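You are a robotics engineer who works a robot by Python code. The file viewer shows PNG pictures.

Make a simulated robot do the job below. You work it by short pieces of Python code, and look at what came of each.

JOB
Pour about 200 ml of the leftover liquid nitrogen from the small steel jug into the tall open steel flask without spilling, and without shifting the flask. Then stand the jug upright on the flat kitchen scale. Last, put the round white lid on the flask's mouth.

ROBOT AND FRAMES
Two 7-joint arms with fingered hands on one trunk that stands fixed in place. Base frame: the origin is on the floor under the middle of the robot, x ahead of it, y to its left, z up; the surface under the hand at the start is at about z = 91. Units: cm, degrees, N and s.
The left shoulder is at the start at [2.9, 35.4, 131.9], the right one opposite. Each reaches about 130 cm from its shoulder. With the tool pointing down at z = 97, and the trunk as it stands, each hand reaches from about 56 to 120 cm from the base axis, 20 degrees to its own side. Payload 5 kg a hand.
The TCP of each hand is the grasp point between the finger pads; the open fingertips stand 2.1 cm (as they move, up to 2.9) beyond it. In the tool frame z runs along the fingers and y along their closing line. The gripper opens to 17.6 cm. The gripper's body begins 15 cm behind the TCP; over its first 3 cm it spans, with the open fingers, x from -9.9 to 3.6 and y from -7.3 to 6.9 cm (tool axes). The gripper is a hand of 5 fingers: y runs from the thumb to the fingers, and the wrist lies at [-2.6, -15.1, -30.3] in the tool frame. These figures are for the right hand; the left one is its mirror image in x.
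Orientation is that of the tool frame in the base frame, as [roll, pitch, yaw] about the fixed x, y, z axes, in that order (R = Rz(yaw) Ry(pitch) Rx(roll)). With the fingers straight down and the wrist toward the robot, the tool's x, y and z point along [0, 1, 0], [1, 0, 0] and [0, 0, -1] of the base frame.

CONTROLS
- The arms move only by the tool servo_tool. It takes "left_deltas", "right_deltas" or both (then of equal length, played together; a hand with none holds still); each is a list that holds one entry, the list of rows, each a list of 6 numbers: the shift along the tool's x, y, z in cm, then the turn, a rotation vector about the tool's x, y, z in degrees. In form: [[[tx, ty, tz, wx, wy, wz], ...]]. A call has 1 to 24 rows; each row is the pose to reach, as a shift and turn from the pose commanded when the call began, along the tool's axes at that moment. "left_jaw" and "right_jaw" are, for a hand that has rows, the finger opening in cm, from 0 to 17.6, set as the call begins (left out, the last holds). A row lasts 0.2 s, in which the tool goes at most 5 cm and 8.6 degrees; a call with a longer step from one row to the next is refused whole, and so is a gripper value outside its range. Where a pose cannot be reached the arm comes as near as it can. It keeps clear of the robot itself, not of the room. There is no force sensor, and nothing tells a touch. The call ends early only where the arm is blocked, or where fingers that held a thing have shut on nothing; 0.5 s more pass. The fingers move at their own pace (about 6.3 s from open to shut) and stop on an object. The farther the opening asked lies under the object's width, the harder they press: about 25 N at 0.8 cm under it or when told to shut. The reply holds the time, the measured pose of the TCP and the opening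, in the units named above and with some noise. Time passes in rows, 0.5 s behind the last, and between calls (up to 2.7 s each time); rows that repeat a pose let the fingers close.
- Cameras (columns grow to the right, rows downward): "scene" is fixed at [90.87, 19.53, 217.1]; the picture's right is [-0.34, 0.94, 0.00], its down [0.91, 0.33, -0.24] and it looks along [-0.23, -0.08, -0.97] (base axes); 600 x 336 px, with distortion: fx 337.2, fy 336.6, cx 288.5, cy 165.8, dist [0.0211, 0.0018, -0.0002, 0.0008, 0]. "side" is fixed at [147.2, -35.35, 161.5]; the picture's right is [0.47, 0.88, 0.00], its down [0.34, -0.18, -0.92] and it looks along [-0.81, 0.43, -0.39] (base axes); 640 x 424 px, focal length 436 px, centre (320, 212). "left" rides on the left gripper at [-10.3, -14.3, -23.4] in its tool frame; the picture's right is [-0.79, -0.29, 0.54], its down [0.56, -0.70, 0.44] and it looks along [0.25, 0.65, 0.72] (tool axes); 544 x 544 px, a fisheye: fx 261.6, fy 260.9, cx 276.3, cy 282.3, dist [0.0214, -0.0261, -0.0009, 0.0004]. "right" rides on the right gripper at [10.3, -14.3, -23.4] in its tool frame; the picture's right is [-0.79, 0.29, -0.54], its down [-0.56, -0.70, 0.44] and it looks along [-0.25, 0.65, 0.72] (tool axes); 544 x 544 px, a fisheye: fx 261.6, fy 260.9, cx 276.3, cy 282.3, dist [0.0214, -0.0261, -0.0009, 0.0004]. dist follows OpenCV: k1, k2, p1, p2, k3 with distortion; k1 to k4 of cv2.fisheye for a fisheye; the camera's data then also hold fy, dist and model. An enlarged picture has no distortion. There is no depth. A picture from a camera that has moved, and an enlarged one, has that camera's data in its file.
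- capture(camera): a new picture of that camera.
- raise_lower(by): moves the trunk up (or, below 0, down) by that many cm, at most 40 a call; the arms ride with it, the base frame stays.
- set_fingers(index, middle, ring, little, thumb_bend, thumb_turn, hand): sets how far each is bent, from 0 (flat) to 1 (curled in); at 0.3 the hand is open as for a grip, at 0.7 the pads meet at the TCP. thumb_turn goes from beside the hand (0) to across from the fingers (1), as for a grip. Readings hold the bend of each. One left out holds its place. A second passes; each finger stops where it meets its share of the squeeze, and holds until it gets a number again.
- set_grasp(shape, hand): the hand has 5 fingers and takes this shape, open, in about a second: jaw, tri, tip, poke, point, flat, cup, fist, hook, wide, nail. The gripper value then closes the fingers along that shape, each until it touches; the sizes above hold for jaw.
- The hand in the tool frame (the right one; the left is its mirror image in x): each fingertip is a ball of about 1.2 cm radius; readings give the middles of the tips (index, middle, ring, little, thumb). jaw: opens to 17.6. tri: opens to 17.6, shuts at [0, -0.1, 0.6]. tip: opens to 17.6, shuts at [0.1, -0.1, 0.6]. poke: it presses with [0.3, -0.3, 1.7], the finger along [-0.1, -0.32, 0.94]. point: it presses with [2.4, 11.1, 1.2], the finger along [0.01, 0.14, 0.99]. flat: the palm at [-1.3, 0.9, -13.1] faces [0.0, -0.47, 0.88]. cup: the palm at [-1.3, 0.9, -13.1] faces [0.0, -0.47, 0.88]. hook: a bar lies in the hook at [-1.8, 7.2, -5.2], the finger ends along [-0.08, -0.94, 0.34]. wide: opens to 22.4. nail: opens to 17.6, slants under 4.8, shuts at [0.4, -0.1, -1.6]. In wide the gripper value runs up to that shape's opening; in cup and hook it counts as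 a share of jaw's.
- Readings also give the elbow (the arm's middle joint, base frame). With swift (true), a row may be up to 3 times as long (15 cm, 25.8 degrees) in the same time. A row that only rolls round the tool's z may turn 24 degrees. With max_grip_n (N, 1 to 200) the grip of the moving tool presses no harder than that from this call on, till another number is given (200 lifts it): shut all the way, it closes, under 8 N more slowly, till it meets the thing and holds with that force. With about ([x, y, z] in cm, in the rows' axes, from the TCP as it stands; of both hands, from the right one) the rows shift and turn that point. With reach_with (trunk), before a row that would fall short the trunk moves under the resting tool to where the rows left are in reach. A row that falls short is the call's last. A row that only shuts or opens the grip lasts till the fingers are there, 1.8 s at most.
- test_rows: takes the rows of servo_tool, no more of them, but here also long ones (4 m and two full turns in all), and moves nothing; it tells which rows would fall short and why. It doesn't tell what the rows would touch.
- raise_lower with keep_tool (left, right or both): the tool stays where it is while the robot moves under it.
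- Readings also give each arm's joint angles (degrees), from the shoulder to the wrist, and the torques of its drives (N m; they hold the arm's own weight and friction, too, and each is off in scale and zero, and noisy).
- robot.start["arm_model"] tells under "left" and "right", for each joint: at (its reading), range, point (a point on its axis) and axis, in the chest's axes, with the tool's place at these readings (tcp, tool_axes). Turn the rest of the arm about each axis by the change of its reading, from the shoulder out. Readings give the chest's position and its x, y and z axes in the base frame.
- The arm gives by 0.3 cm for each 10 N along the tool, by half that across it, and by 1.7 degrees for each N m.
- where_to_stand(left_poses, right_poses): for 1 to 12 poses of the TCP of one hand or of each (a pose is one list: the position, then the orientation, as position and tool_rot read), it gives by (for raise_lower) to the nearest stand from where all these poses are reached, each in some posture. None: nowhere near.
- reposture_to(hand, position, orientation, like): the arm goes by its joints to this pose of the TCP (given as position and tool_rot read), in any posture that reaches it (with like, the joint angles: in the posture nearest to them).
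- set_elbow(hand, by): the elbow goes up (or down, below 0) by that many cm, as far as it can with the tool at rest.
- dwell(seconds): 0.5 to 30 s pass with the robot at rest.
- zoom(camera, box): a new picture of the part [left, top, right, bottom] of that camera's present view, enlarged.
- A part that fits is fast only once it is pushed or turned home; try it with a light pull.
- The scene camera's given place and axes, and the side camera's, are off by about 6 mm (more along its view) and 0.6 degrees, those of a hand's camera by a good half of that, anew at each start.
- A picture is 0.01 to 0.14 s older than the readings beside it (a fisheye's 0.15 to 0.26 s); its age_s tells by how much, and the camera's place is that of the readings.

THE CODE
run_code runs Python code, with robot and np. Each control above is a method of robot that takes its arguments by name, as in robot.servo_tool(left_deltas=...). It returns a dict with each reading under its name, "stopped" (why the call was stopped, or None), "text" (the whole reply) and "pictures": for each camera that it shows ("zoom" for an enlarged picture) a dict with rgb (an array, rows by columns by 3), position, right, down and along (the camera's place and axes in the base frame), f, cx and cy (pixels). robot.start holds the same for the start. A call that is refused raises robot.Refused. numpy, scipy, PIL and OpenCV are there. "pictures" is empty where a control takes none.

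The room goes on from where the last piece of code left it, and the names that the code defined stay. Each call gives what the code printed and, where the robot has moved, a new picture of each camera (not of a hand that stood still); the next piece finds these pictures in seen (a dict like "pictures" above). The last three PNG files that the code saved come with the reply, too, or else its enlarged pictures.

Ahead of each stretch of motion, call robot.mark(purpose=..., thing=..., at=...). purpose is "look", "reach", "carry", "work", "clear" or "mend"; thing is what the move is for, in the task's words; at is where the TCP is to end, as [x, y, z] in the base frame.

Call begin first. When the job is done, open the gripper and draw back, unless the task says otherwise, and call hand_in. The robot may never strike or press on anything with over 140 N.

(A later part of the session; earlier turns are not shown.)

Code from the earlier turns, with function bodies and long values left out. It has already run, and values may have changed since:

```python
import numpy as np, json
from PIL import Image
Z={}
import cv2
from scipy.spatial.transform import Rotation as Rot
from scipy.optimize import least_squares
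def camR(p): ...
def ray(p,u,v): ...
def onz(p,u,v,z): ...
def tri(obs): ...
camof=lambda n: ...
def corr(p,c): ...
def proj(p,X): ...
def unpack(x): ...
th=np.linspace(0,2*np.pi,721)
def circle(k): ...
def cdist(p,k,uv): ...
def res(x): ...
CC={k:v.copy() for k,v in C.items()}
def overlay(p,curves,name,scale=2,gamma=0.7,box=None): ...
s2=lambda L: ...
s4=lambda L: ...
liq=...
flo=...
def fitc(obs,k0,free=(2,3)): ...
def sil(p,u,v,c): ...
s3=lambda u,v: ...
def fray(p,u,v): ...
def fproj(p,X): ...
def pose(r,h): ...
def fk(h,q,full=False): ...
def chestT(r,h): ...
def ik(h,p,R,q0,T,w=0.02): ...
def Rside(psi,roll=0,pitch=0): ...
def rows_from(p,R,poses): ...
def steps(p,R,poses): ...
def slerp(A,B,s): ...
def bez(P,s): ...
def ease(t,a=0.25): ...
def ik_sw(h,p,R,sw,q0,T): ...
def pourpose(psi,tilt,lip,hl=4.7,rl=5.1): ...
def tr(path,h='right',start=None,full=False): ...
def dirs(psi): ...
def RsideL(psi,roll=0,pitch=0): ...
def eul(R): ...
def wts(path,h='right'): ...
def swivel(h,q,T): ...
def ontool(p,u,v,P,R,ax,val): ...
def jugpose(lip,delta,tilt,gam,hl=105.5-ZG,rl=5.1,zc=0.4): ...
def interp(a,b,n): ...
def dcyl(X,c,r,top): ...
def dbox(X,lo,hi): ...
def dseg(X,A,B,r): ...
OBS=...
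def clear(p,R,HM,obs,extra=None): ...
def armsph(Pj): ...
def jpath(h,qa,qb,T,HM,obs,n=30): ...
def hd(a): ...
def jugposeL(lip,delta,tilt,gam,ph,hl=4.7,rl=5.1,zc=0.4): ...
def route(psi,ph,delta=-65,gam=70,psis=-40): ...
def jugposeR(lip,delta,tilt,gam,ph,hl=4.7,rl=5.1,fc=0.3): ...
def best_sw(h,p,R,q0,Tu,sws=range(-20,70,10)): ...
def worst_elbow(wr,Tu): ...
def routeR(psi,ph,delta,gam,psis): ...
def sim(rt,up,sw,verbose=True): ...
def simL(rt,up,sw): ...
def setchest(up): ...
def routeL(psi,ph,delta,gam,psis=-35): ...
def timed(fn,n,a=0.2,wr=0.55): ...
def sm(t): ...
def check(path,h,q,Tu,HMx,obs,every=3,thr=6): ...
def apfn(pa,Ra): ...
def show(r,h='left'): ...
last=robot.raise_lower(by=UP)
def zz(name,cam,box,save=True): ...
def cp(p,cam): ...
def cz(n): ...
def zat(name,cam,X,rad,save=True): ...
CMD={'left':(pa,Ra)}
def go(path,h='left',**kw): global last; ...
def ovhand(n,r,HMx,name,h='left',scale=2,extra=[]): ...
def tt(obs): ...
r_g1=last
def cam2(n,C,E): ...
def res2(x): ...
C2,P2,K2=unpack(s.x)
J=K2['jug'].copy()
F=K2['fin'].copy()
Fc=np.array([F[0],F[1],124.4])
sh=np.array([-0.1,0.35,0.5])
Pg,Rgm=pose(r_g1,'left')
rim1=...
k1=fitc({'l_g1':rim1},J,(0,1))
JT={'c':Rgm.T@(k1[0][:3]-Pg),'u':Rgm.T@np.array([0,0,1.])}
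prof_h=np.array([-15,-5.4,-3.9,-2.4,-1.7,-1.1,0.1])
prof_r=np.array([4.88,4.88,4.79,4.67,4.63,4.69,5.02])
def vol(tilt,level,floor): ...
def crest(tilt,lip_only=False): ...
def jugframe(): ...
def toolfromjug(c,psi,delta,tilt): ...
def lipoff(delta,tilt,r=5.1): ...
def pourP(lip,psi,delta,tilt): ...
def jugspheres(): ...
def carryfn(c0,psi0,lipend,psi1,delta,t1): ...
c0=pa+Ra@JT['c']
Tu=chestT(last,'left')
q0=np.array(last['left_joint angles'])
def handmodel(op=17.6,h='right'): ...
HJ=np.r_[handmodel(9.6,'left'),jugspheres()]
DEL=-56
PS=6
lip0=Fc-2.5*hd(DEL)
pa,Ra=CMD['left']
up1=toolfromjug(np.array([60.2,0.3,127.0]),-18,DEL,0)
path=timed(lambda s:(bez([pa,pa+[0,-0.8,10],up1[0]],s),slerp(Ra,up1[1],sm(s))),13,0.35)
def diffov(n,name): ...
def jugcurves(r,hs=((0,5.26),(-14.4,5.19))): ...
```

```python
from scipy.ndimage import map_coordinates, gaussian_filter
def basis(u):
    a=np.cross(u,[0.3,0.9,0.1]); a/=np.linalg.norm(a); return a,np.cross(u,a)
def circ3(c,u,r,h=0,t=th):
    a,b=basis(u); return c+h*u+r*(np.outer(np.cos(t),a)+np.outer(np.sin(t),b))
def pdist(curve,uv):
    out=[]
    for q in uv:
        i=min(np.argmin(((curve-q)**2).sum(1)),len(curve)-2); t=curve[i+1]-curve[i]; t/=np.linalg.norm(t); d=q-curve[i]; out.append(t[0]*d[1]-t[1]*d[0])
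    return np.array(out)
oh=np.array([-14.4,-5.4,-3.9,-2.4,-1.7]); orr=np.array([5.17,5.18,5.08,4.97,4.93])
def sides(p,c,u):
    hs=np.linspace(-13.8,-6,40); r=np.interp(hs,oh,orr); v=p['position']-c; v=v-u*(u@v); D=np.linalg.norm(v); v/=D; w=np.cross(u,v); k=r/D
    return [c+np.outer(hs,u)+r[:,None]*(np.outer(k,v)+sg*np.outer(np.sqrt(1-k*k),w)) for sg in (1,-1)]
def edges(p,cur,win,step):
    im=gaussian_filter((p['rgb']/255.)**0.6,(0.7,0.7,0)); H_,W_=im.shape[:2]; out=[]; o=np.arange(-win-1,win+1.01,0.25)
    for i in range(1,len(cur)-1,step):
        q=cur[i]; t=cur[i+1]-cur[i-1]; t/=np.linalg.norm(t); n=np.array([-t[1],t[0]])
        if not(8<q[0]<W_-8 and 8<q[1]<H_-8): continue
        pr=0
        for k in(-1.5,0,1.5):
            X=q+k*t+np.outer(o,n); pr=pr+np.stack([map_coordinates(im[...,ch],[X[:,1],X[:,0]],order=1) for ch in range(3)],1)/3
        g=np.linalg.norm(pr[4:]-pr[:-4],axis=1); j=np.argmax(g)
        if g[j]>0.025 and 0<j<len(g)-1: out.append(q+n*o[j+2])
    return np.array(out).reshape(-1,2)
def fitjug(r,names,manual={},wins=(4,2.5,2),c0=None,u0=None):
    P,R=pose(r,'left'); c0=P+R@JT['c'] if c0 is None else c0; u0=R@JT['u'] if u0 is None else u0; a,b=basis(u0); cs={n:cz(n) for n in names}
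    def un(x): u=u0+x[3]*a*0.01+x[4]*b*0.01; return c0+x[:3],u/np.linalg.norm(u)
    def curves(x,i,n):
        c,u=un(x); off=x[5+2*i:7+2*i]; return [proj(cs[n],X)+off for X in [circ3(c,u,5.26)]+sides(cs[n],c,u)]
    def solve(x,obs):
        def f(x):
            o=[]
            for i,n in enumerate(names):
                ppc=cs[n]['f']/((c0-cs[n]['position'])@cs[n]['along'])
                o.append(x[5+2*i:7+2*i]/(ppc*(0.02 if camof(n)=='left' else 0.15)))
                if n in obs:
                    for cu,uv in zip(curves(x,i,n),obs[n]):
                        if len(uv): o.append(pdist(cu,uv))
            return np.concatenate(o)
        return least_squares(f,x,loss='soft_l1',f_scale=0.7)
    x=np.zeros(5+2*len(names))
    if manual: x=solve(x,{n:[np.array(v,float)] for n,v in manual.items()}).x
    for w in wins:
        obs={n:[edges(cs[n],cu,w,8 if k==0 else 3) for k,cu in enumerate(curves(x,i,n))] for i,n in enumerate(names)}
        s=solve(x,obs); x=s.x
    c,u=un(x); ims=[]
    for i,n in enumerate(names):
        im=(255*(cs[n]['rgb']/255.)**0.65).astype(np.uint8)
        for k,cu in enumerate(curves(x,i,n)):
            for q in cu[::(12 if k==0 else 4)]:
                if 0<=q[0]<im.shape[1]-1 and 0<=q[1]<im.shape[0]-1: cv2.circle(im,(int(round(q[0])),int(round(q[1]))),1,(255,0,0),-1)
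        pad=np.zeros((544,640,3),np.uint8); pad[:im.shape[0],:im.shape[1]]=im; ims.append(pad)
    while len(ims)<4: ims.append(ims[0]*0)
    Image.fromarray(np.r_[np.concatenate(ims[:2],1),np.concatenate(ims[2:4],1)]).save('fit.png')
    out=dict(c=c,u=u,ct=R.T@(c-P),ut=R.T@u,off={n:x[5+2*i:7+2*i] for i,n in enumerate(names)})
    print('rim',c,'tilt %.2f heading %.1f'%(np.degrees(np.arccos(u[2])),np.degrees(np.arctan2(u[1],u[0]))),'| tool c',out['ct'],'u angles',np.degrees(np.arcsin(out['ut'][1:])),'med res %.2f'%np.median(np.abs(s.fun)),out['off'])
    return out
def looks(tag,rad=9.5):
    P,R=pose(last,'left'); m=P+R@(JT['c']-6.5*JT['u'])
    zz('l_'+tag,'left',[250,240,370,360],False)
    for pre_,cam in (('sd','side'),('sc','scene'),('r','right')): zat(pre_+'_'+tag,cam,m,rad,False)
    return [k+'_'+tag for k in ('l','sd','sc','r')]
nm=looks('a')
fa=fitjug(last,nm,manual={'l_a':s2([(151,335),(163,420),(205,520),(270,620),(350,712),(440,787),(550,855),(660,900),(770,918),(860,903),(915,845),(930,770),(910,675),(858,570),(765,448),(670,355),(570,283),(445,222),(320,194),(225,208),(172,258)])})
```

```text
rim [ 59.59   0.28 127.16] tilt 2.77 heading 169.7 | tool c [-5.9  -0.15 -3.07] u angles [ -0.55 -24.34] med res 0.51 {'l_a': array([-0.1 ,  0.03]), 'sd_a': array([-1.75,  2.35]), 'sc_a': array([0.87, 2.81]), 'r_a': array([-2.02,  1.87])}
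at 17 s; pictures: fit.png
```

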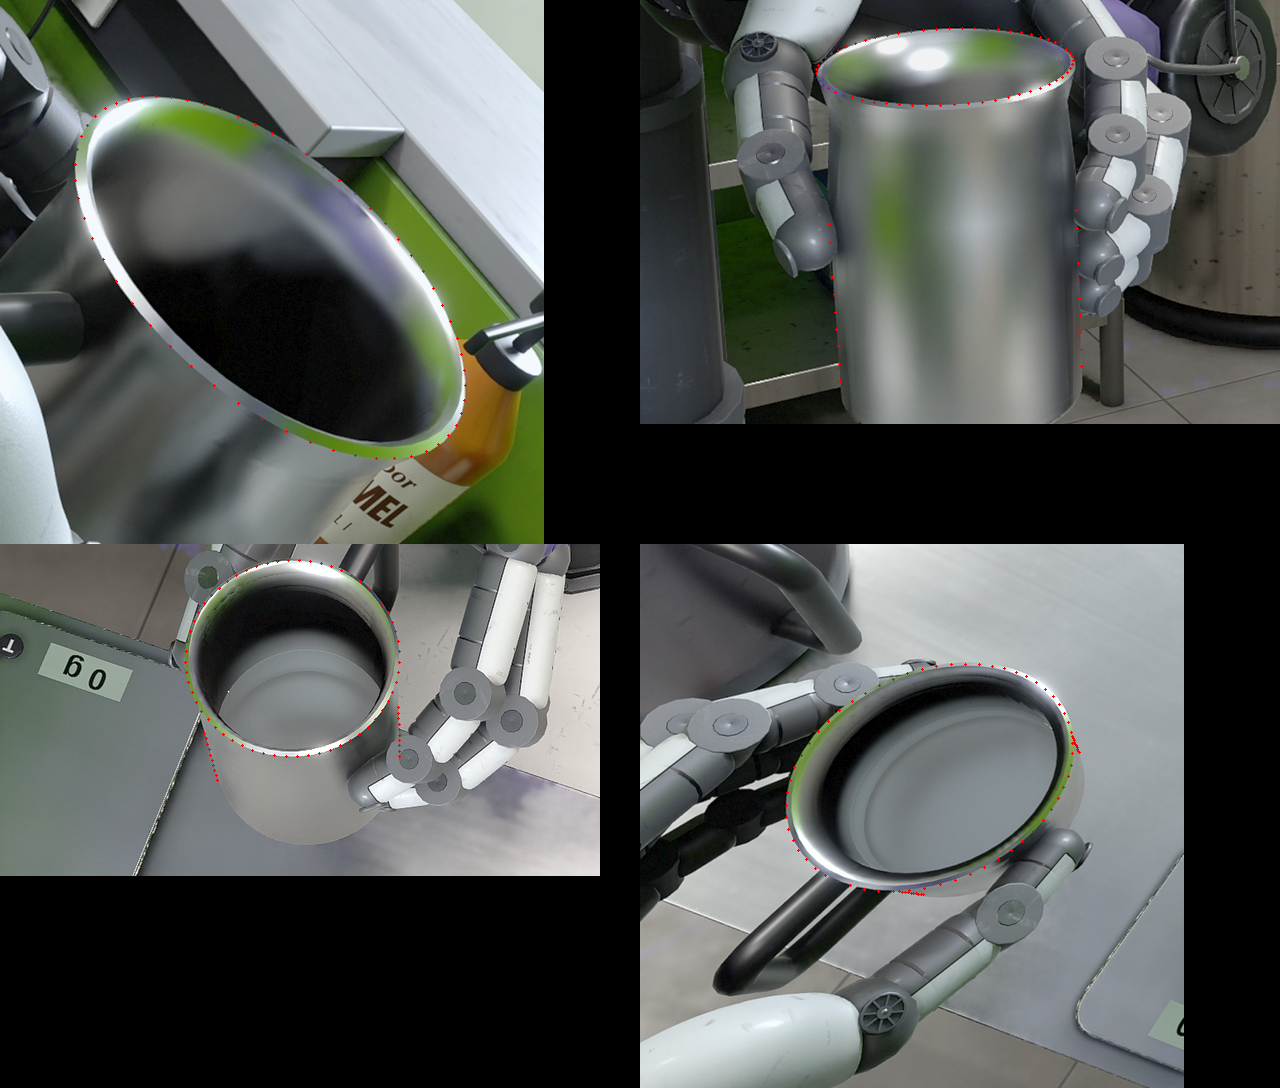

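```python
JT={'c':fa['ct'],'u':fa['ut']}; HJ=np.r_[handmodel(9.6,'left'),jugspheres()]
CMD['left']=pose(last,'left'); pa,Ra=CMD['left']; c0=pa+Ra@JT['c']; Tu=chestT(last,'left'); q0=np.array(last['left_joint angles'])
T1=52; c1=lip0+[0,0,9.5]-lipoff(DEL,T1)
R00=toolfromjug(c0,-18,DEL,0)[1]; dR=Rot.from_matrix(R00.T@Ra).as_rotvec()
def fn(s):
    c=bez([c0,c0+[1.5,-0.5,15],[64,13,148],c1+[1,-4,7],c1],s); k=sm(s*0.9)/sm(0.9)
    R=toolfromjug(c,-18+(PS+18)*k**1.6,DEL,T1*k)[1]@Rot.from_rotvec(dR*(1-sm(s*3))).as_matrix()
    return c-R@JT['c'],R
path=timed(fn,24,0.35); print(steps(pa,Ra,path))
check(path,'left',q0,Tu,HJ,OBS,every=4)
t=tr(path,'left'); print(t)
cmin=min(min(clear(p,R,HJ,OBS).values()) for p,R in path)
if t.startswith('every') and cmin>2:
    go(path)
    fb=fitjug(last,looks('b'),wins=(7,4,2.5,2))
```

```text
(array([0.23, 0.69, 1.15, 1.59, 1.99, 2.34, 2.63, 2.92, 3.18, 3.18, 3.11, 3.07, 3.04, 3.01, 2.99, 2.94, 2.65, 2.3 , 1.96, 1.63, 1.29, 0.95, 0.59,
       0.2 ]), array([0.  , 0.04, 0.18, 0.5 , 1.04, 1.76, 2.57, 3.33, 3.87, 4.01, 4.17, 4.28, 4.36, 4.42, 4.47, 4.46, 4.03, 3.49, 2.92, 2.34, 1.75, 1.18, 0.66,
       0.21]))
3 [ 60.6   0.5 124.2] [  14.   -0.  -65.  123.  -65. -104.  130.] 0.0 [ 17.  32. 107.] [ 28.  -5. 133.]
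7 [ 61.3   5.4 132.5] [  20.   -5.  -60.  130.  -64. -114.  108.] 0.0 [ 22.  28. 110.] [ 30.  -2. 144.]
11 [ 61.5  16.7 137.6] [  21.   -9.  -49.  136.  -72. -115.   79.] 0.0 [ 24.  25. 111.] [ 33.   4. 151.]
15 [ 60.8  28.6 138.2] [  22.   -2.  -44.  138.  -78. -115.   63.] 0.0 [ 25.  31. 110.] [ 36.   9. 150.]
19 [ 59.8  36.6 135.8] [  18.    8.  -43.  138.  -81. -112.   62.] 0.0 [ 22.  40. 109.] [ 37.  13. 143.]
23 [ 59.3  38.8 133.8] [  16.   12.  -43.  137.  -82. -111.   65.] 0.0 [ 19.  43. 109.] [ 37.  14. 140.]
clearance {'flask': (3.1, 23)}
every row is in reach
t 22.1 stopped None
  position [59.33, 38.8, 133.76]
  tool_rot [130.7, 24.3, 148.3]
  opening 9.21
  bend [0.5, 0.5, 0.52, 0.52, 0.49, 0.99]
  fingertips [[-1.03, 5.75, 0.65], [1.89, 5.8, 0.67], [4.79, 5.23, 0.01], [7.53, 5.49, -2.12], [-0.13, -6.4, 0.44]]
  joint angles [12.6, 7.9, -39.7, 137.0, -83.4, -106.4, 63.7]
  joint torques [34.33, -1.67, 6.58, 29.11, -5.89, 7.84, -0.12]
  elbow [15.15, 39.88, 107.92]
  chest [2.34, 0.06, 155.85]
  err [ 0.05 -0.    0.  ] [-0.01  0.31  0.3 ]
["left joints allow a turn about the tool's z of: [30.0, -50.0]"]
rim [ 61.69  34.29 137.93] tilt 49.03 heading -58.1 | tool c [-5.71 -0.18 -3.27] u angles [  1.34 -27.53] med res 0.77 {'l_b': array([-0.12,  0.18]), 'sd_b': array([ 4.95, -0.42]), 'sc_b': array([ 1.82, -2.55]), 'r_b': array([ 1.9 , -5.47])}
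at 22 s; pictures: scene, left, side, fit.png
```

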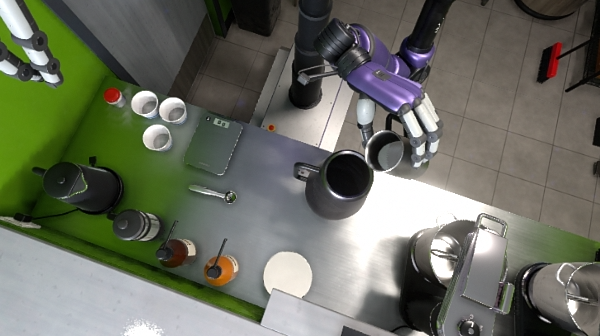

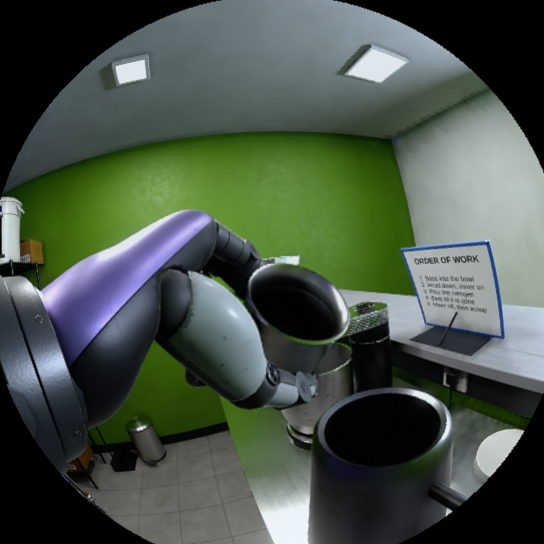

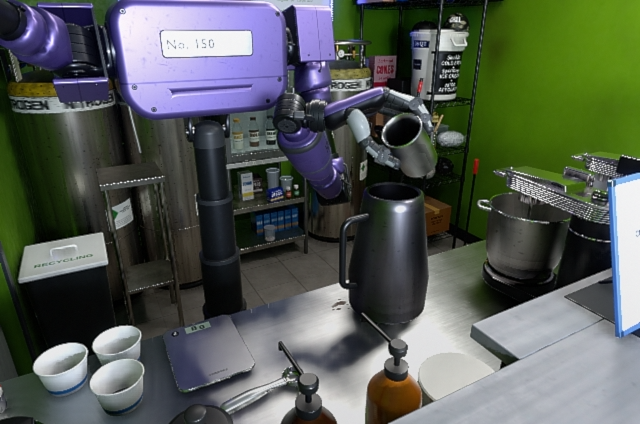

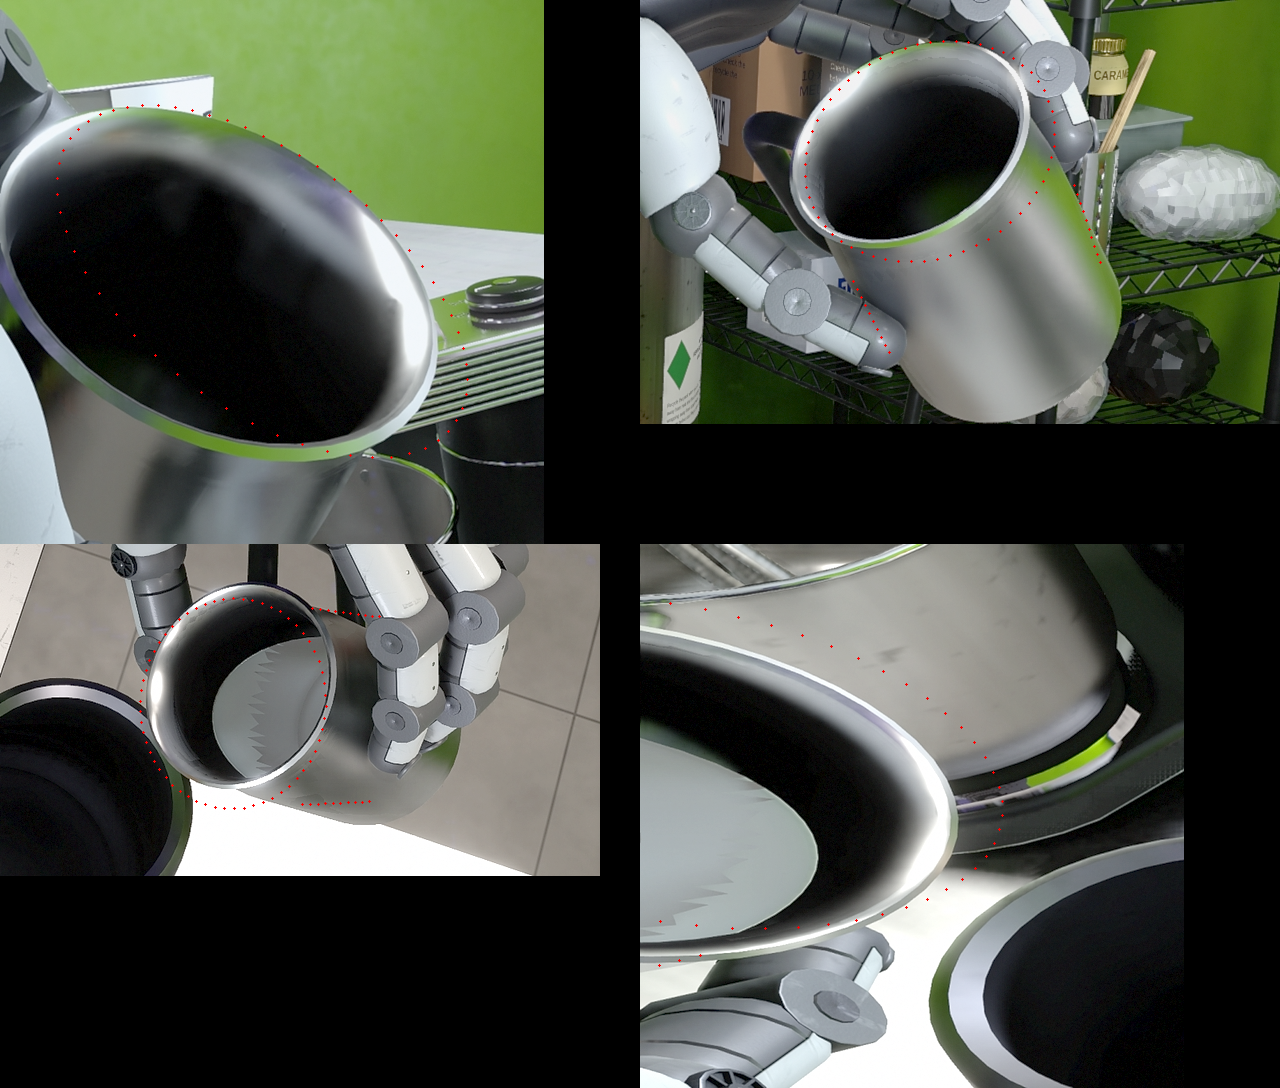

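```python
man={'l_b':[(0,205),(12,285),(65,362),(150,421),(240,455),(310,461),(385,441),(425,395),(437,335),(415,265),(350,190),(250,130),(150,107),(70,118),(20,155)],
'sd_b':[(152,185),(170,225),(230,247),(300,232),(360,185),(388,120),(370,65),(315,42),(250,52),(190,97),(160,145)],
'sc_b':[(146,155),(165,215),(225,243),(290,222),(328,172),(335,120),(310,62),(255,39),(195,58),(160,100)]}
fb=fitjug(last,['l_b','sd_b','sc_b','r_b'],manual=man,wins=(3,2.5,2))
r_b=last
JT={'c':fb['ct'],'u':fb['ut']}
def contacts(r):
    for nme,t in zip(('index','middle','ring','little','thumb'),np.array(r['left_fingertips'])):
        v=jugframe().T@(t-JT['c']); print(nme,'f %.2f l %.2f h %.2f  r %.2f ang %.0f'%(*v,np.hypot(v[0],v[1]),np.degrees(np.arctan2(v[0],abs(v[1])))))
contacts(last)
P_,R_=pose(last,'left')
zat('sd_b2','side',P_+R_@[0,0,-5],16); zz('l_b2','left',[140,200,380,440])
c=robot.capture(camera='left'); print(c.keys(), c['text'])
```

```text
rim [ 60.58  34.46 138.14] tilt 45.65 heading -70.4 | tool c [-4.85  0.   -4.  ] u angles [  1.   -37.18] med res 0.32 {'l_b': array([ 0.35, -1.67]), 'sd_b': array([-2.2 ,  3.33]), 'sc_b': array([ 0.12, -1.26]), 'r_b': array([ 0.35, -5.22])}
index f 1.47 l 5.83 h -5.76  r 6.01 ang 14
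middle f -0.27 l 5.94 h -8.09  r 5.95 ang -3
ring f -2.56 l 5.44 h -10.01  r 6.01 ang -25
little f -5.91 l 5.76 h -10.90  r 8.25 ang -46
thumb f 0.60 l -6.30 h -6.56  r 6.33 ang 5
dict_keys(['stopped', 'text', 'taken', 'pictures']) taken
at 22 s; pictures: fit.png, sd_b2.png, l_b2.png
```

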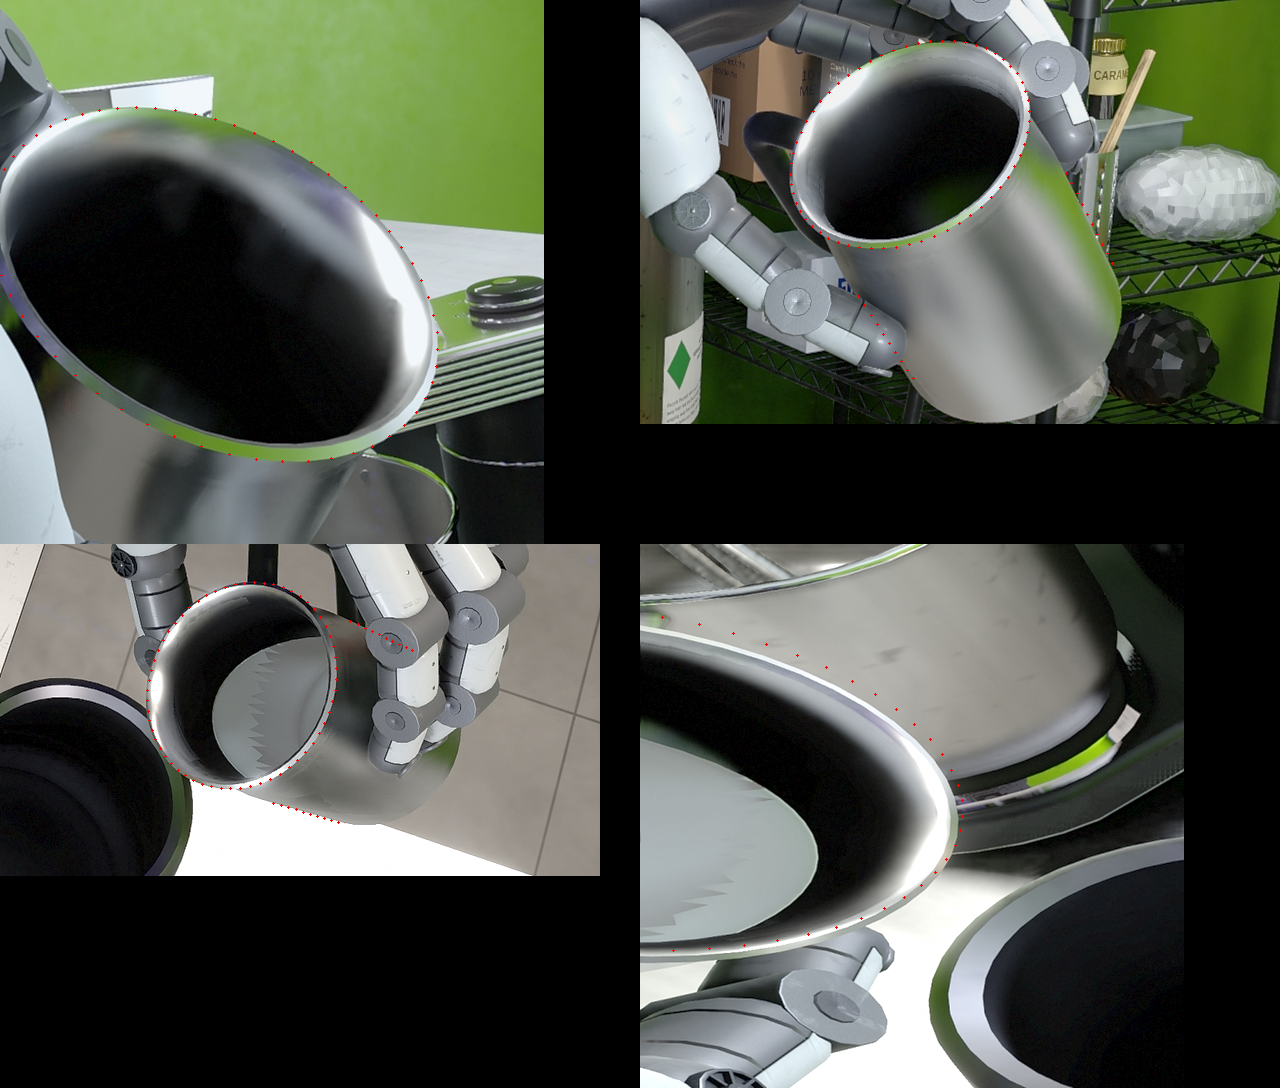

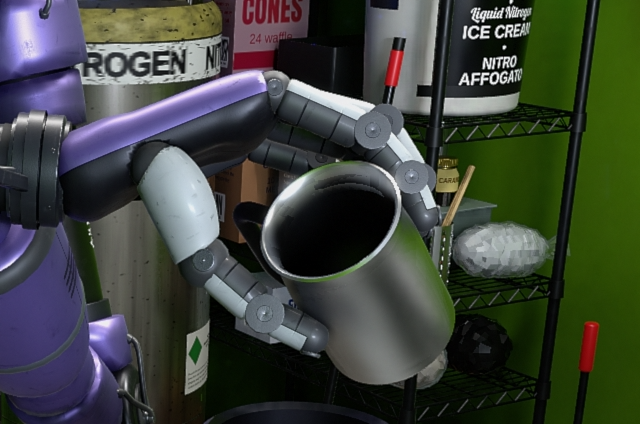

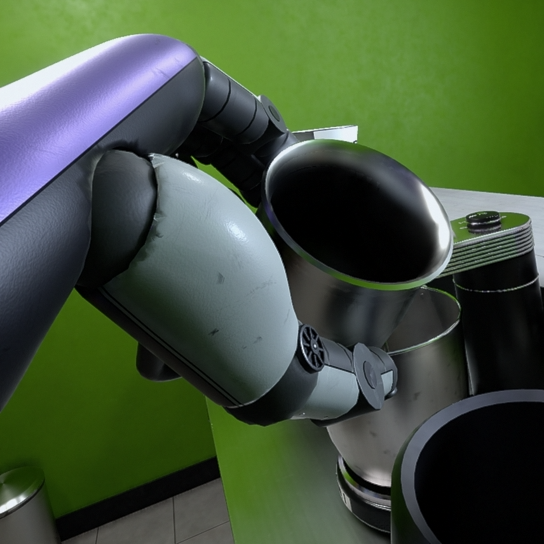

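```python
def wallpts(n,fit,uv,dr=-0.07):
    p=cz(n); c,u=fit['c'],fit['u']; out=[]
    for a,b in np.array(uv,float)-fit['off'].get(n,0):
        o,d=ray(p,a,b); t0=((c-o)@u)/(d@u); ts=t0+np.linspace(0,25,2500); X=o+ts[:,None]*d; h=(X-c)@u
        rr=np.linalg.norm(X-c-h[:,None]*u,axis=1); ins=rr<np.interp(h,prof_h,prof_r)+dr
        if ins.any(): i=np.where(ins)[0].max(); out.append((h[i],X[i,2]-c[2]))
    return np.array(out)
w=wallpts('sc_b',fb,[(313,93),(280,98),(250,112),(225,137),(213,175),(222,212),(243,232)]); print(w.T, 'axis intercept',w[:,1].mean()/fb['u'][2])
print([round(vol(45.65,w[:,1].mean(),f)) for f in (-14.6,-13.7,-12.9)],[round(vol(0,-10.38,f)) for f in (-14.6,-13.7,-12.9)])
HJ=np.r_[handmodel(9.6,'left'),jugspheres()]
pa,Ra=pose(last,'left'); Tu=chestT(last,'left'); q0=np.array(last['left_joint angles'])
for DEL,GAM in ((-62,90),(-66,90),(-66,84),(-72,92)):
    lip0=Fc-2.5*hd(DEL); q=q0; print(DEL,GAM)
    pp=[pourP(lip0+[0,0,dz],DEL+GAM,DEL,t) for t,dz in ((60,8),(66,7.2),(72,6.8),(78,6.4),(85,6))]
    for p_ in pp: q=check([p_],'left',q,Tu,HJ,OBS,every=1)
    print(tr(pp,'left'))
```

```text
[[-9.52 -8.15 -7.09 -6.24 -5.77 -5.77 -6.73]
 [-7.02 -6.96 -7.13 -7.36 -7.47 -7.19 -7.41]] axis intercept -10.327243466665022
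[320, 258, 206] [315, 249, 189]
-62 90
0 [ 60.3  39.1 133.8] [  17.    9.  -44.  115. -105. -112.   71.] 0.0 [ 21.  40. 109.] [ 47.   8. 129.]
clearance {'flask': (1.7, 0)}
0 [ 60.4  38.9 133.8] [  17.   10.  -45.  114. -107. -110.   68.] 0.0 [ 20.  42. 109.] [ 47.   8. 127.]
clearance {'flask': (1.2, 0)}
0 [ 60.5  38.7 134.2] [  16.   12.  -46.  113. -108. -108.   65.] 0.0 [ 20.  43. 109.] [ 47.   9. 125.]
clearance {'flask': (1.1, 0)}
0 [ 60.7  38.3 134.6] [  16.   14.  -47.  113. -110. -106.   62.] 0.0 [ 20.  44. 109.] [ 47.  10. 123.]
clearance {'flask': (1.1, 0), 'fhandle': (4.7, 0)}
0 [ 60.9  37.9 135. ] [  16.   16.  -48.  113. -111. -103.   59.] 0.0 [ 19.  46. 109.] [ 46.  11. 121.]
clearance {'flask': (0.9, 0), 'fhandle': (3.0, 0)}
every row is in reach
-66 90
0 [ 61.   39.4 133.8] [  16.   10.  -44.  118. -103. -109.   72.] 0.0 [ 20.  42. 109.] [ 46.   9. 129.]
clearance {'flask': (1.7, 0)}
0 [ 61.1  39.2 133.8] [  16.   12.  -45.  117. -104. -108.   70.] 0.0 [ 19.  43. 109.] [ 46.  10. 127.]
clearance {'flask': (1.2, 0)}
0 [ 61.2  38.9 134.2] [  16.   14.  -47.  116. -106. -106.   67.] 0.0 [ 19.  45. 109.] [ 46.  10. 125.]
clearance {'flask': (1.1, 0)}
0 [ 61.3  38.6 134.6] [  15.   16.  -48.  115. -107. -104.   64.] 0.0 [ 19.  46. 109.] [ 45.  11. 123.]
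clearance {'flask': (1.1, 0), 'fhandle': (5.3, 0)}
0 [ 61.5  38.2 135. ] [  15.   18.  -49.  115. -109. -101.   61.] 0.0 [ 18.  48. 109.] [ 45.  12. 121.]
clearance {'flask': (0.9, 0), 'fhandle': (3.8, 0)}
every row is in reach
-66 84
0 [ 61.   39.4 133.7] [  15.   10.  -44.  122.  -99. -107.   68.] 0.0 [ 19.  42. 108.] [ 44.  10. 131.]
clearance {'flask': (1.9, 0)}
0 [ 61.1  39.2 133.8] [  15.   12.  -45.  121. -100. -106.   65.] 0.0 [ 19.  43. 109.] [ 44.  10. 129.]
clearance {'flask': (1.4, 0)}
0 [ 61.2  38.9 134.2] [  15.   13.  -46.  120. -102. -104.   62.] 0.0 [ 19.  44. 109.] [ 44.  11. 127.]
clearance {'flask': (1.4, 0)}
0 [ 61.3  38.6 134.6] [  15.   15.  -47.  119. -103. -102.   59.] 0.0 [ 18.  46. 109.] [ 44.  11. 126.]
clearance {'flask': (1.4, 0)}
0 [ 61.5  38.2 135. ] [  15.   17.  -48.  118. -104. -100.   55.] 0.0 [ 18.  47. 109.] [ 43.  12. 124.]
clearance {'flask': (1.5, 0), 'fhandle': (5.8, 0)}
every row is in reach
-72 92
0 [ 62.   39.7 133.8] [  15.   13.  -45.  120.  -99. -107.   76.] 0.0 [ 19.  44. 109.] [ 45.  11. 128.]
clearance {'flask': (1.6, 0)}
0 [ 62.1  39.6 133.8] [  15.   15.  -46.  119. -101. -105.   74.] 0.0 [ 18.  46. 109.] [ 44.  12. 126.]
clearance {'flask': (1.1, 0)}
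0 [ 62.2  39.3 134.2] [  14.   17.  -47.  118. -103. -103.   72.] 0.0 [ 18.  48. 109.] [ 44.  12. 124.]
clearance {'flask': (1.0, 0)}
0 [ 62.3  39.  134.6] [  14.   19.  -48.  117. -105. -101.   69.] 0.0 [ 18.  49. 110.] [ 44.  13. 122.]
clearance {'flask': (1.0, 0), 'fhandle': (5.8, 0)}
0 [ 62.4  38.5 135. ] [  14.   21.  -49.  116. -106.  -99.   66.] 0.0 [ 18.  51. 110.] [ 44.  14. 121.]
clearance {'flask': (0.7, 0), 'fhandle': (4.5, 0)}
every row is in reach
at 22 s; pictures: scene, side
```

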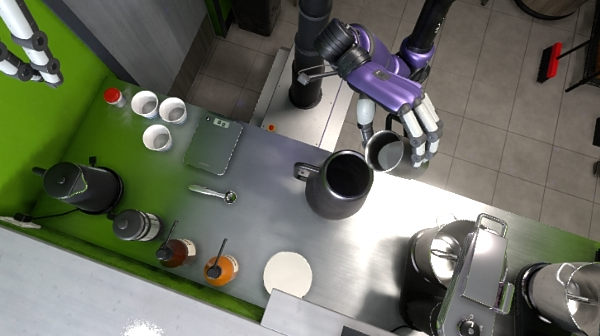

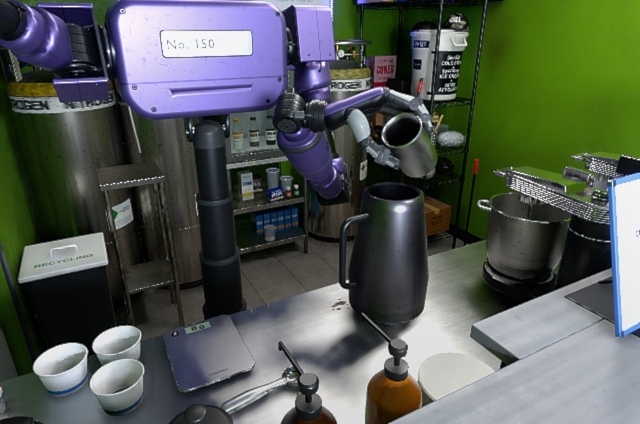

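```python
DEL=-64; GAM=88; lip0=Fc-2.3*hd(DEL)
CMD['left']=pose(last,'left'); pa,Ra=CMD['left']
tg=pourP(lip0+[0,0,7.8],DEL+GAM,DEL,61)
path=timed(lambda s:(pa+(tg[0]-pa)*s,slerp(Ra,tg[1],s)),12,0.45)
check(path,'left',q0,Tu,HJ,OBS,every=0)
robot.mark(purpose='work',thing='small steel jug',at=[float(v) for v in pourP(lip0+[0,0,6.4],DEL+GAM,DEL,78)[0]])
go(path)
def looks(tag,rad=9.5):
    P,R=pose(last,'left'); m=P+R@(JT['c']-5*JT['u']); c=P+R@JT['c']
    zat('l_'+tag,'left',c,6.3,False); zat('sd_'+tag,'side',m,rad-1,False); zat('sc_'+tag,'scene',m,rad,False); zat('r_'+tag,'right',c,rad+2,False)
    return [k+'_'+tag for k in ('l','sd','sc','r')]
fc=fitjug(last,looks('c'),wins=(7,4,2.5,2))
```

```text
clearance {'flask': (1.6, 11)}
t 25.0 stopped None
  position [60.62, 39.11, 133.65]
  tool_rot [109.9, 20.4, 155.6]
  opening 9.17
  bend [0.5, 0.5, 0.52, 0.52, 0.49, 1.0]
  fingertips [[-0.98, 5.64, 0.77], [1.84, 5.66, 0.71], [4.79, 5.23, 0.01], [7.53, 5.49, -2.12], [0.02, -6.57, 0.48]]
  joint angles [15.8, 9.2, -43.9, 117.6, -103.1, -108.9, 70.0]
  joint torques [42.45, -2.87, 10.17, 32.09, -6.79, 6.44, 0.13]
  elbow [17.79, 40.63, 108.81]
  chest [2.3, 0.08, 155.85]
  err [-0.12  0.1  -0.05] [-0.09  0.04 -0.49]
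["left joints allow a turn about the tool's z of: [90.0, -50.0]"]
rim [ 62.76  33.9  136.5 ] tilt 61.37 heading -64.5 | tool c [-4.84 -0.14 -4.05] u angles [  0.56 -37.24] med res 0.39 {'l_c': array([ 0.16, -0.28]), 'sd_c': array([2.97, 0.61]), 'sc_c': array([-3.9 , -0.13]), 'r_c': array([0.54, 3.66])}
at 26 s; pictures: scene, left, side, fit.png
```

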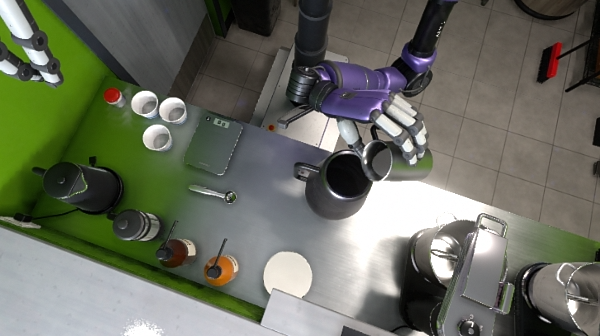

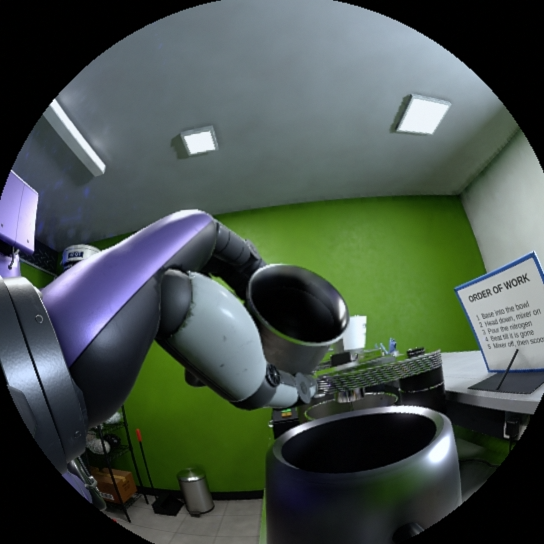

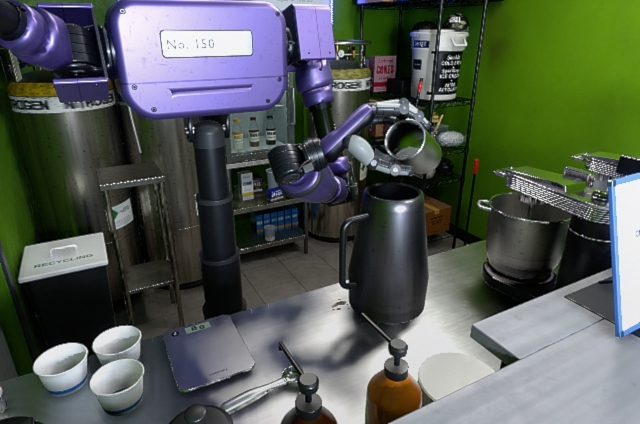

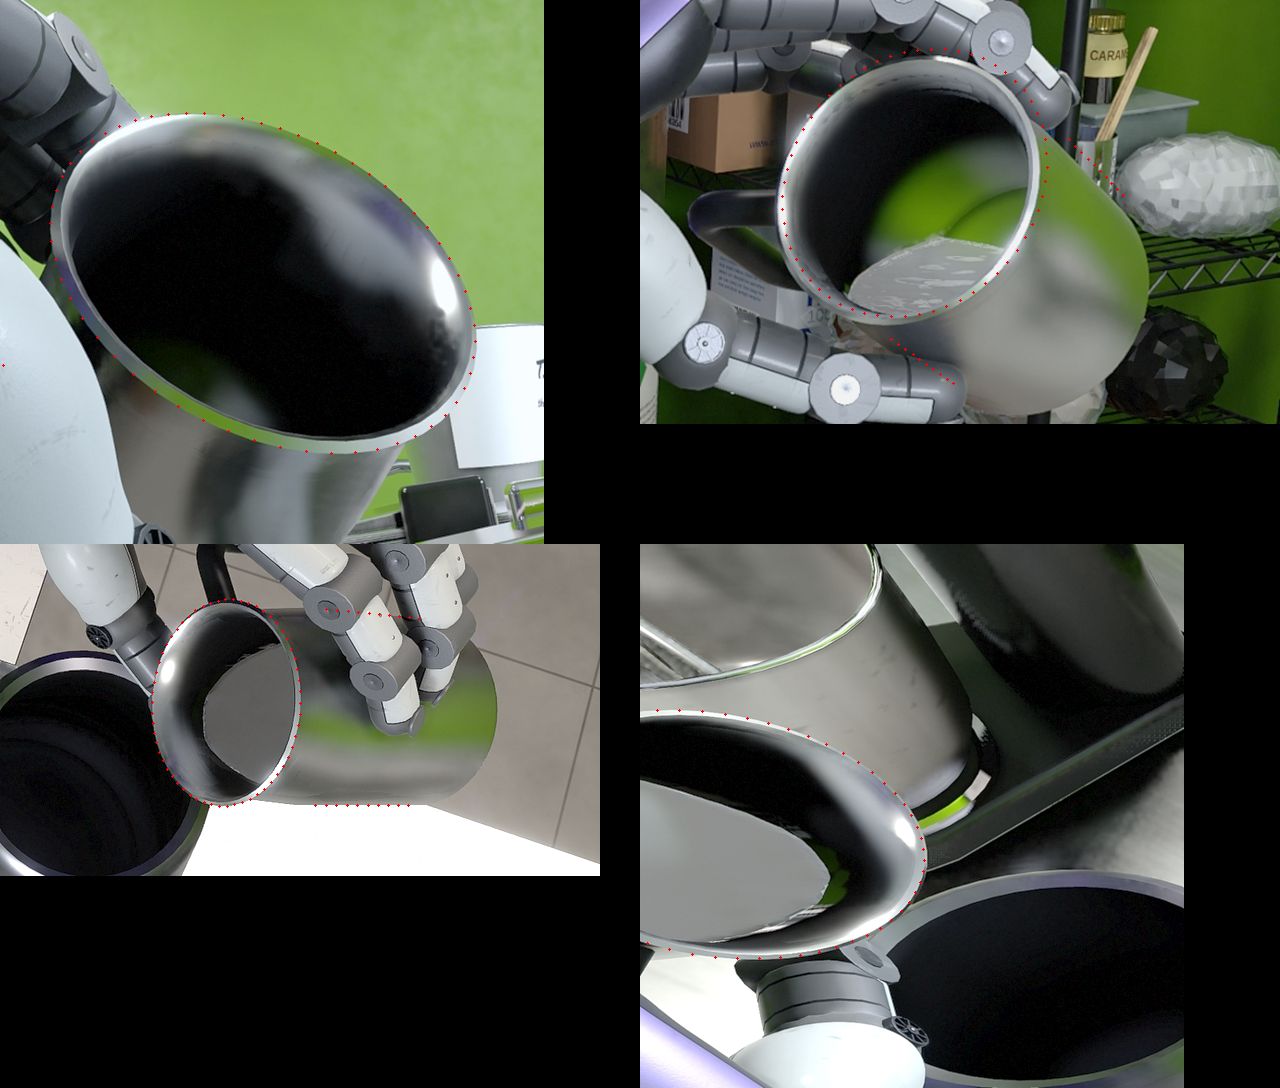

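```python
r_c=last
def crop(n,box,name,scale=3,gamma=0.6,curves=[],off=(0,0)):
    p=cz(n); im=(255*(p['rgb']/255.)**gamma).astype(np.uint8); im=cv2.resize(im,None,fx=scale,fy=scale,interpolation=cv2.INTER_CUBIC)
    for X,col in curves:
        for q in (proj(p,X)[::(6 if len(X)>300 else 1)]+off+0.5)*scale-0.5:
            if np.abs(q).max()<1e4: cv2.circle(im,(int(round(q[0])),int(round(q[1]))),1,col,-1)
    Image.fromarray(im[box[1]*scale:box[3]*scale,box[0]*scale:box[2]*scale]).save(name)
man={'sd_c':[(138,210),(152,272),(195,315),(250,325),(320,306),(375,255),(401,180),(390,112),(350,68),(295,56),(225,70),(168,123),(145,165)]}
P_,R_=pose(last,'left')
for n in ('l_c','sc_c'): man[n]=proj(cz(n),circ3(fc['c'],fc['u'],5.26))[::40]+fc['off'][n]
fc=fitjug(last,['l_c','sd_c','sc_c','r_c'],manual=man,wins=(2.5,2,1.5))
crop('sd_c',[120,40,420,340],'o1.png',4,curves=[(circ3(fc['c'],fc['u'],4.72,h),col) for h,col in((-14.5,(255,0,0)),(-13.7,(255,255,0)),(-12.9,(0,255,255)))]+[(circ3(fc['c'],fc['u'],5.26),(255,0,0))],off=fc['off']['sd_c'])
```

```text
rim [ 62.77  33.84 136.5 ] tilt 61.26 heading -64.6 | tool c [-4.87 -0.18 -4.1 ] u angles [  0.67 -37.3 ] med res 0.41 {'l_c': array([0.03, 0.27]), 'sd_c': array([-2.81,  8.33]), 'sc_c': array([-2.55, -0.07]), 'r_c': array([-1.1 ,  2.41])}
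at 26 s; pictures: fit.png, o1.png
```

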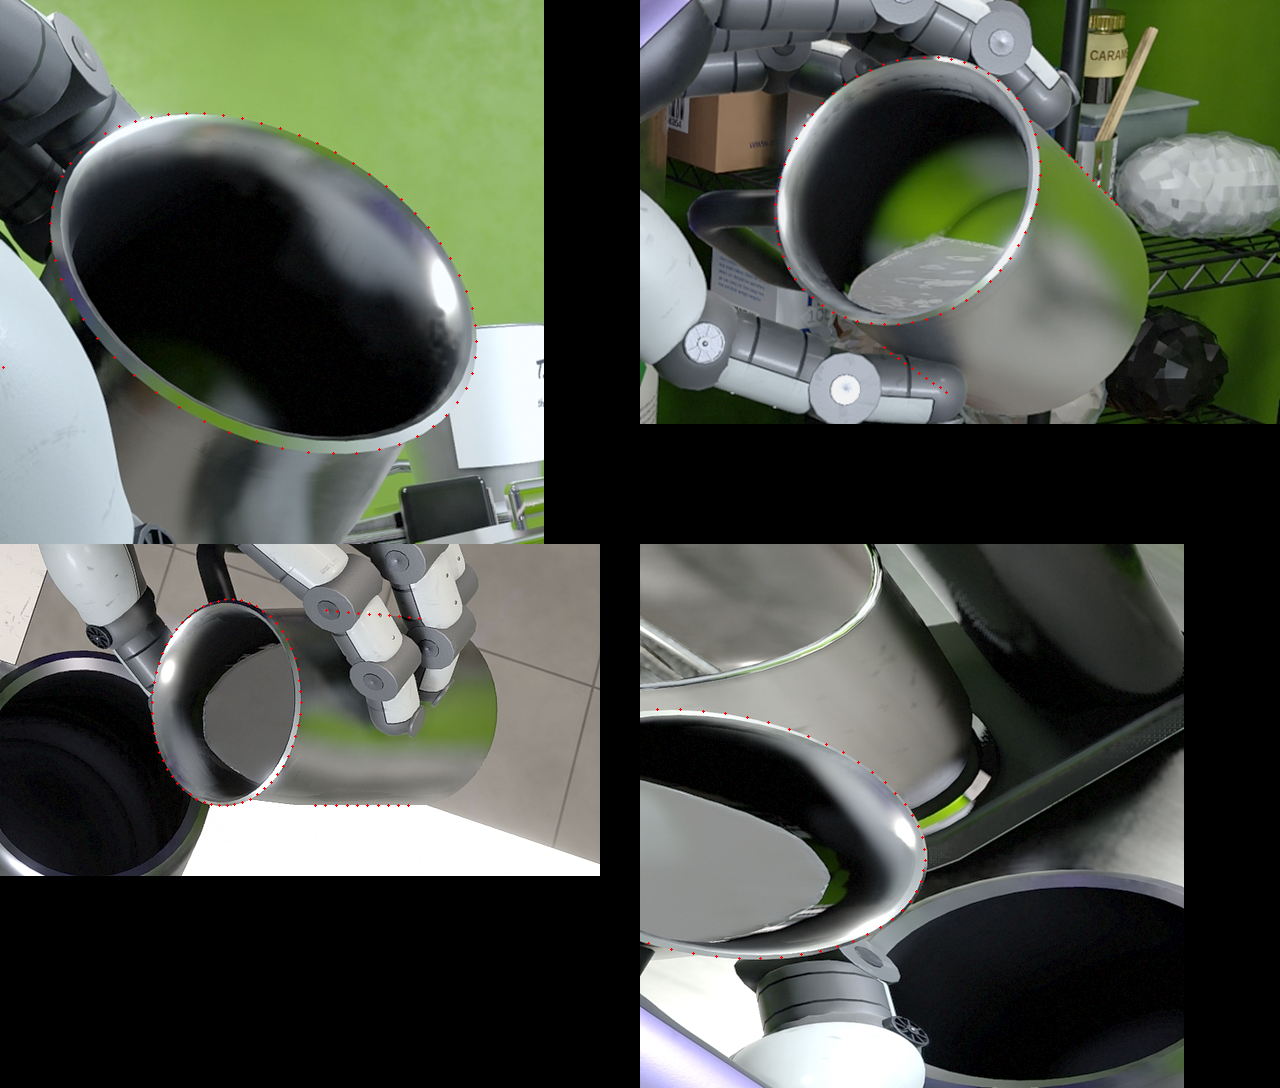

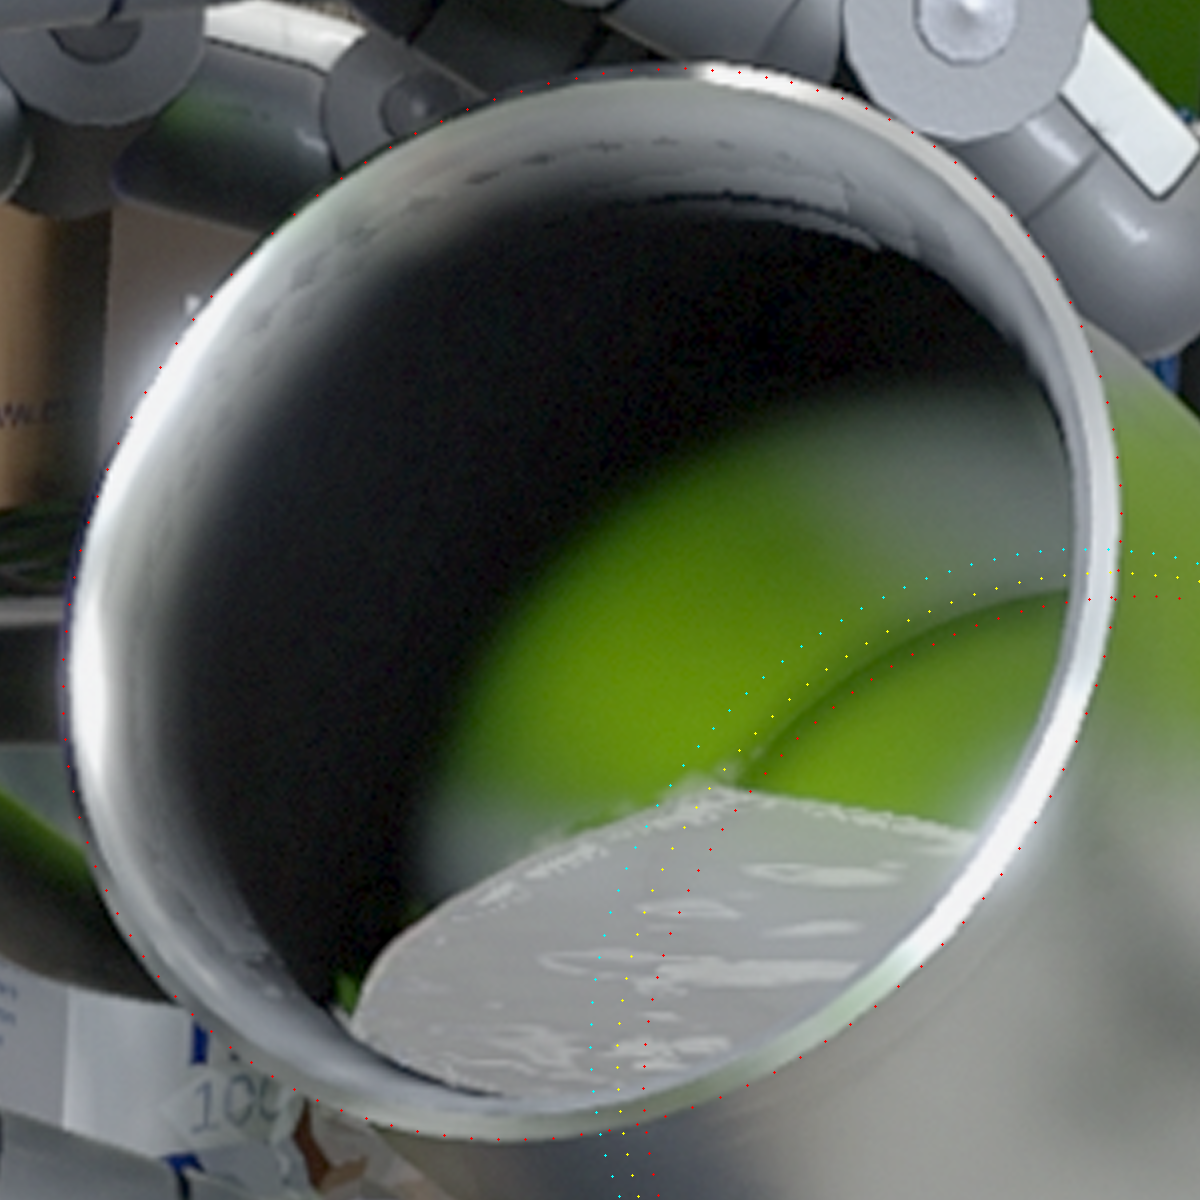

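```python
k4=lambda L:[((u+.5)/4-.5+120,(v+.5)/4-.5+40) for u,v in L]
w1=wallpts('sd_c',fc,k4([(357,1005),(385,947),(440,905),(520,860),(600,825),(680,795)])); print(w1.T)
w2=wallpts('sc_c',fc,[(282,97),(245,115),(213,140),(204,165),(208,198),(230,220),(262,238)]); print(w2.T)
w3=wallpts('r_c',fc,[(10,240),(80,257),(150,290),(188,333),(175,362),(120,390),(70,397)]); print(w3.T)
for w in (w1,w2,w3): print(round(w[:,1].mean(),2),[round(vol(61.26,w[:,1].mean(),f)) for f in (-14.6,-14.3,-14,-13.7)])
print('upright',[round(vol(0,-10.38,f)) for f in (-14.6,-14.3,-14,-13.7)])
# liquid/floor line
p=cz('sd_c')
for uv in k4([(760,793),(860,812),(960,830)]):
    X=onz(p,*(np.array(uv)-fc['off']['sd_c']),fc['c'][2]+w1[2:,1].mean()); print('floor from liquid line',(X-fc['c'])@fc['u'])
crop('sd_c',[240,120,530,424],'o1.png',4,curves=[(circ3(fc['c'],fc['u'],r,h),col) for r,h,col in((4.72,-14.2,(255,255,0)),(4.85,-15,(255,0,0)),(5.17,-14.6,(0,255,255)))],off=fc['off']['sd_c'])
crop('sd_jug',[200,280,440,410],'o2.png',5,curves=[(circ3(J[:3],np.array([0,0,1.]),r,h),col) for r,h,col in((4.85,-15,(255,0,0)),(5.17,-14.6,(0,255,255)))])
```

```text
[[ -5.75  -7.17  -8.76 -10.58 -12.09 -13.4 ]
 [ -5.34  -5.19  -5.18  -5.16  -5.14  -5.09]]
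[[-7.34 -5.52 -3.72 -3.2  -3.13 -4.12 -5.54]
 [-5.31 -5.46 -5.37 -5.53 -5.52 -5.69 -5.76]]
[[-8.76 -6.8  -4.82 -3.12 -2.74 -2.81 -4.23]
 [-5.61 -5.36 -5.47 -5.45 -5.35 -4.82 -5.36]]
-5.18 [321, 304, 287, 271]
-5.52 [283, 267, 252, 237]
-5.35 [302, 286, 270, 254]
upright [315, 294, 270, 249]
floor from liquid line -14.096482736155043
floor from liquid line -13.984048818111482
floor from liquid line -13.907447382742097
at 26 s; pictures: o1.png, o2.png
```

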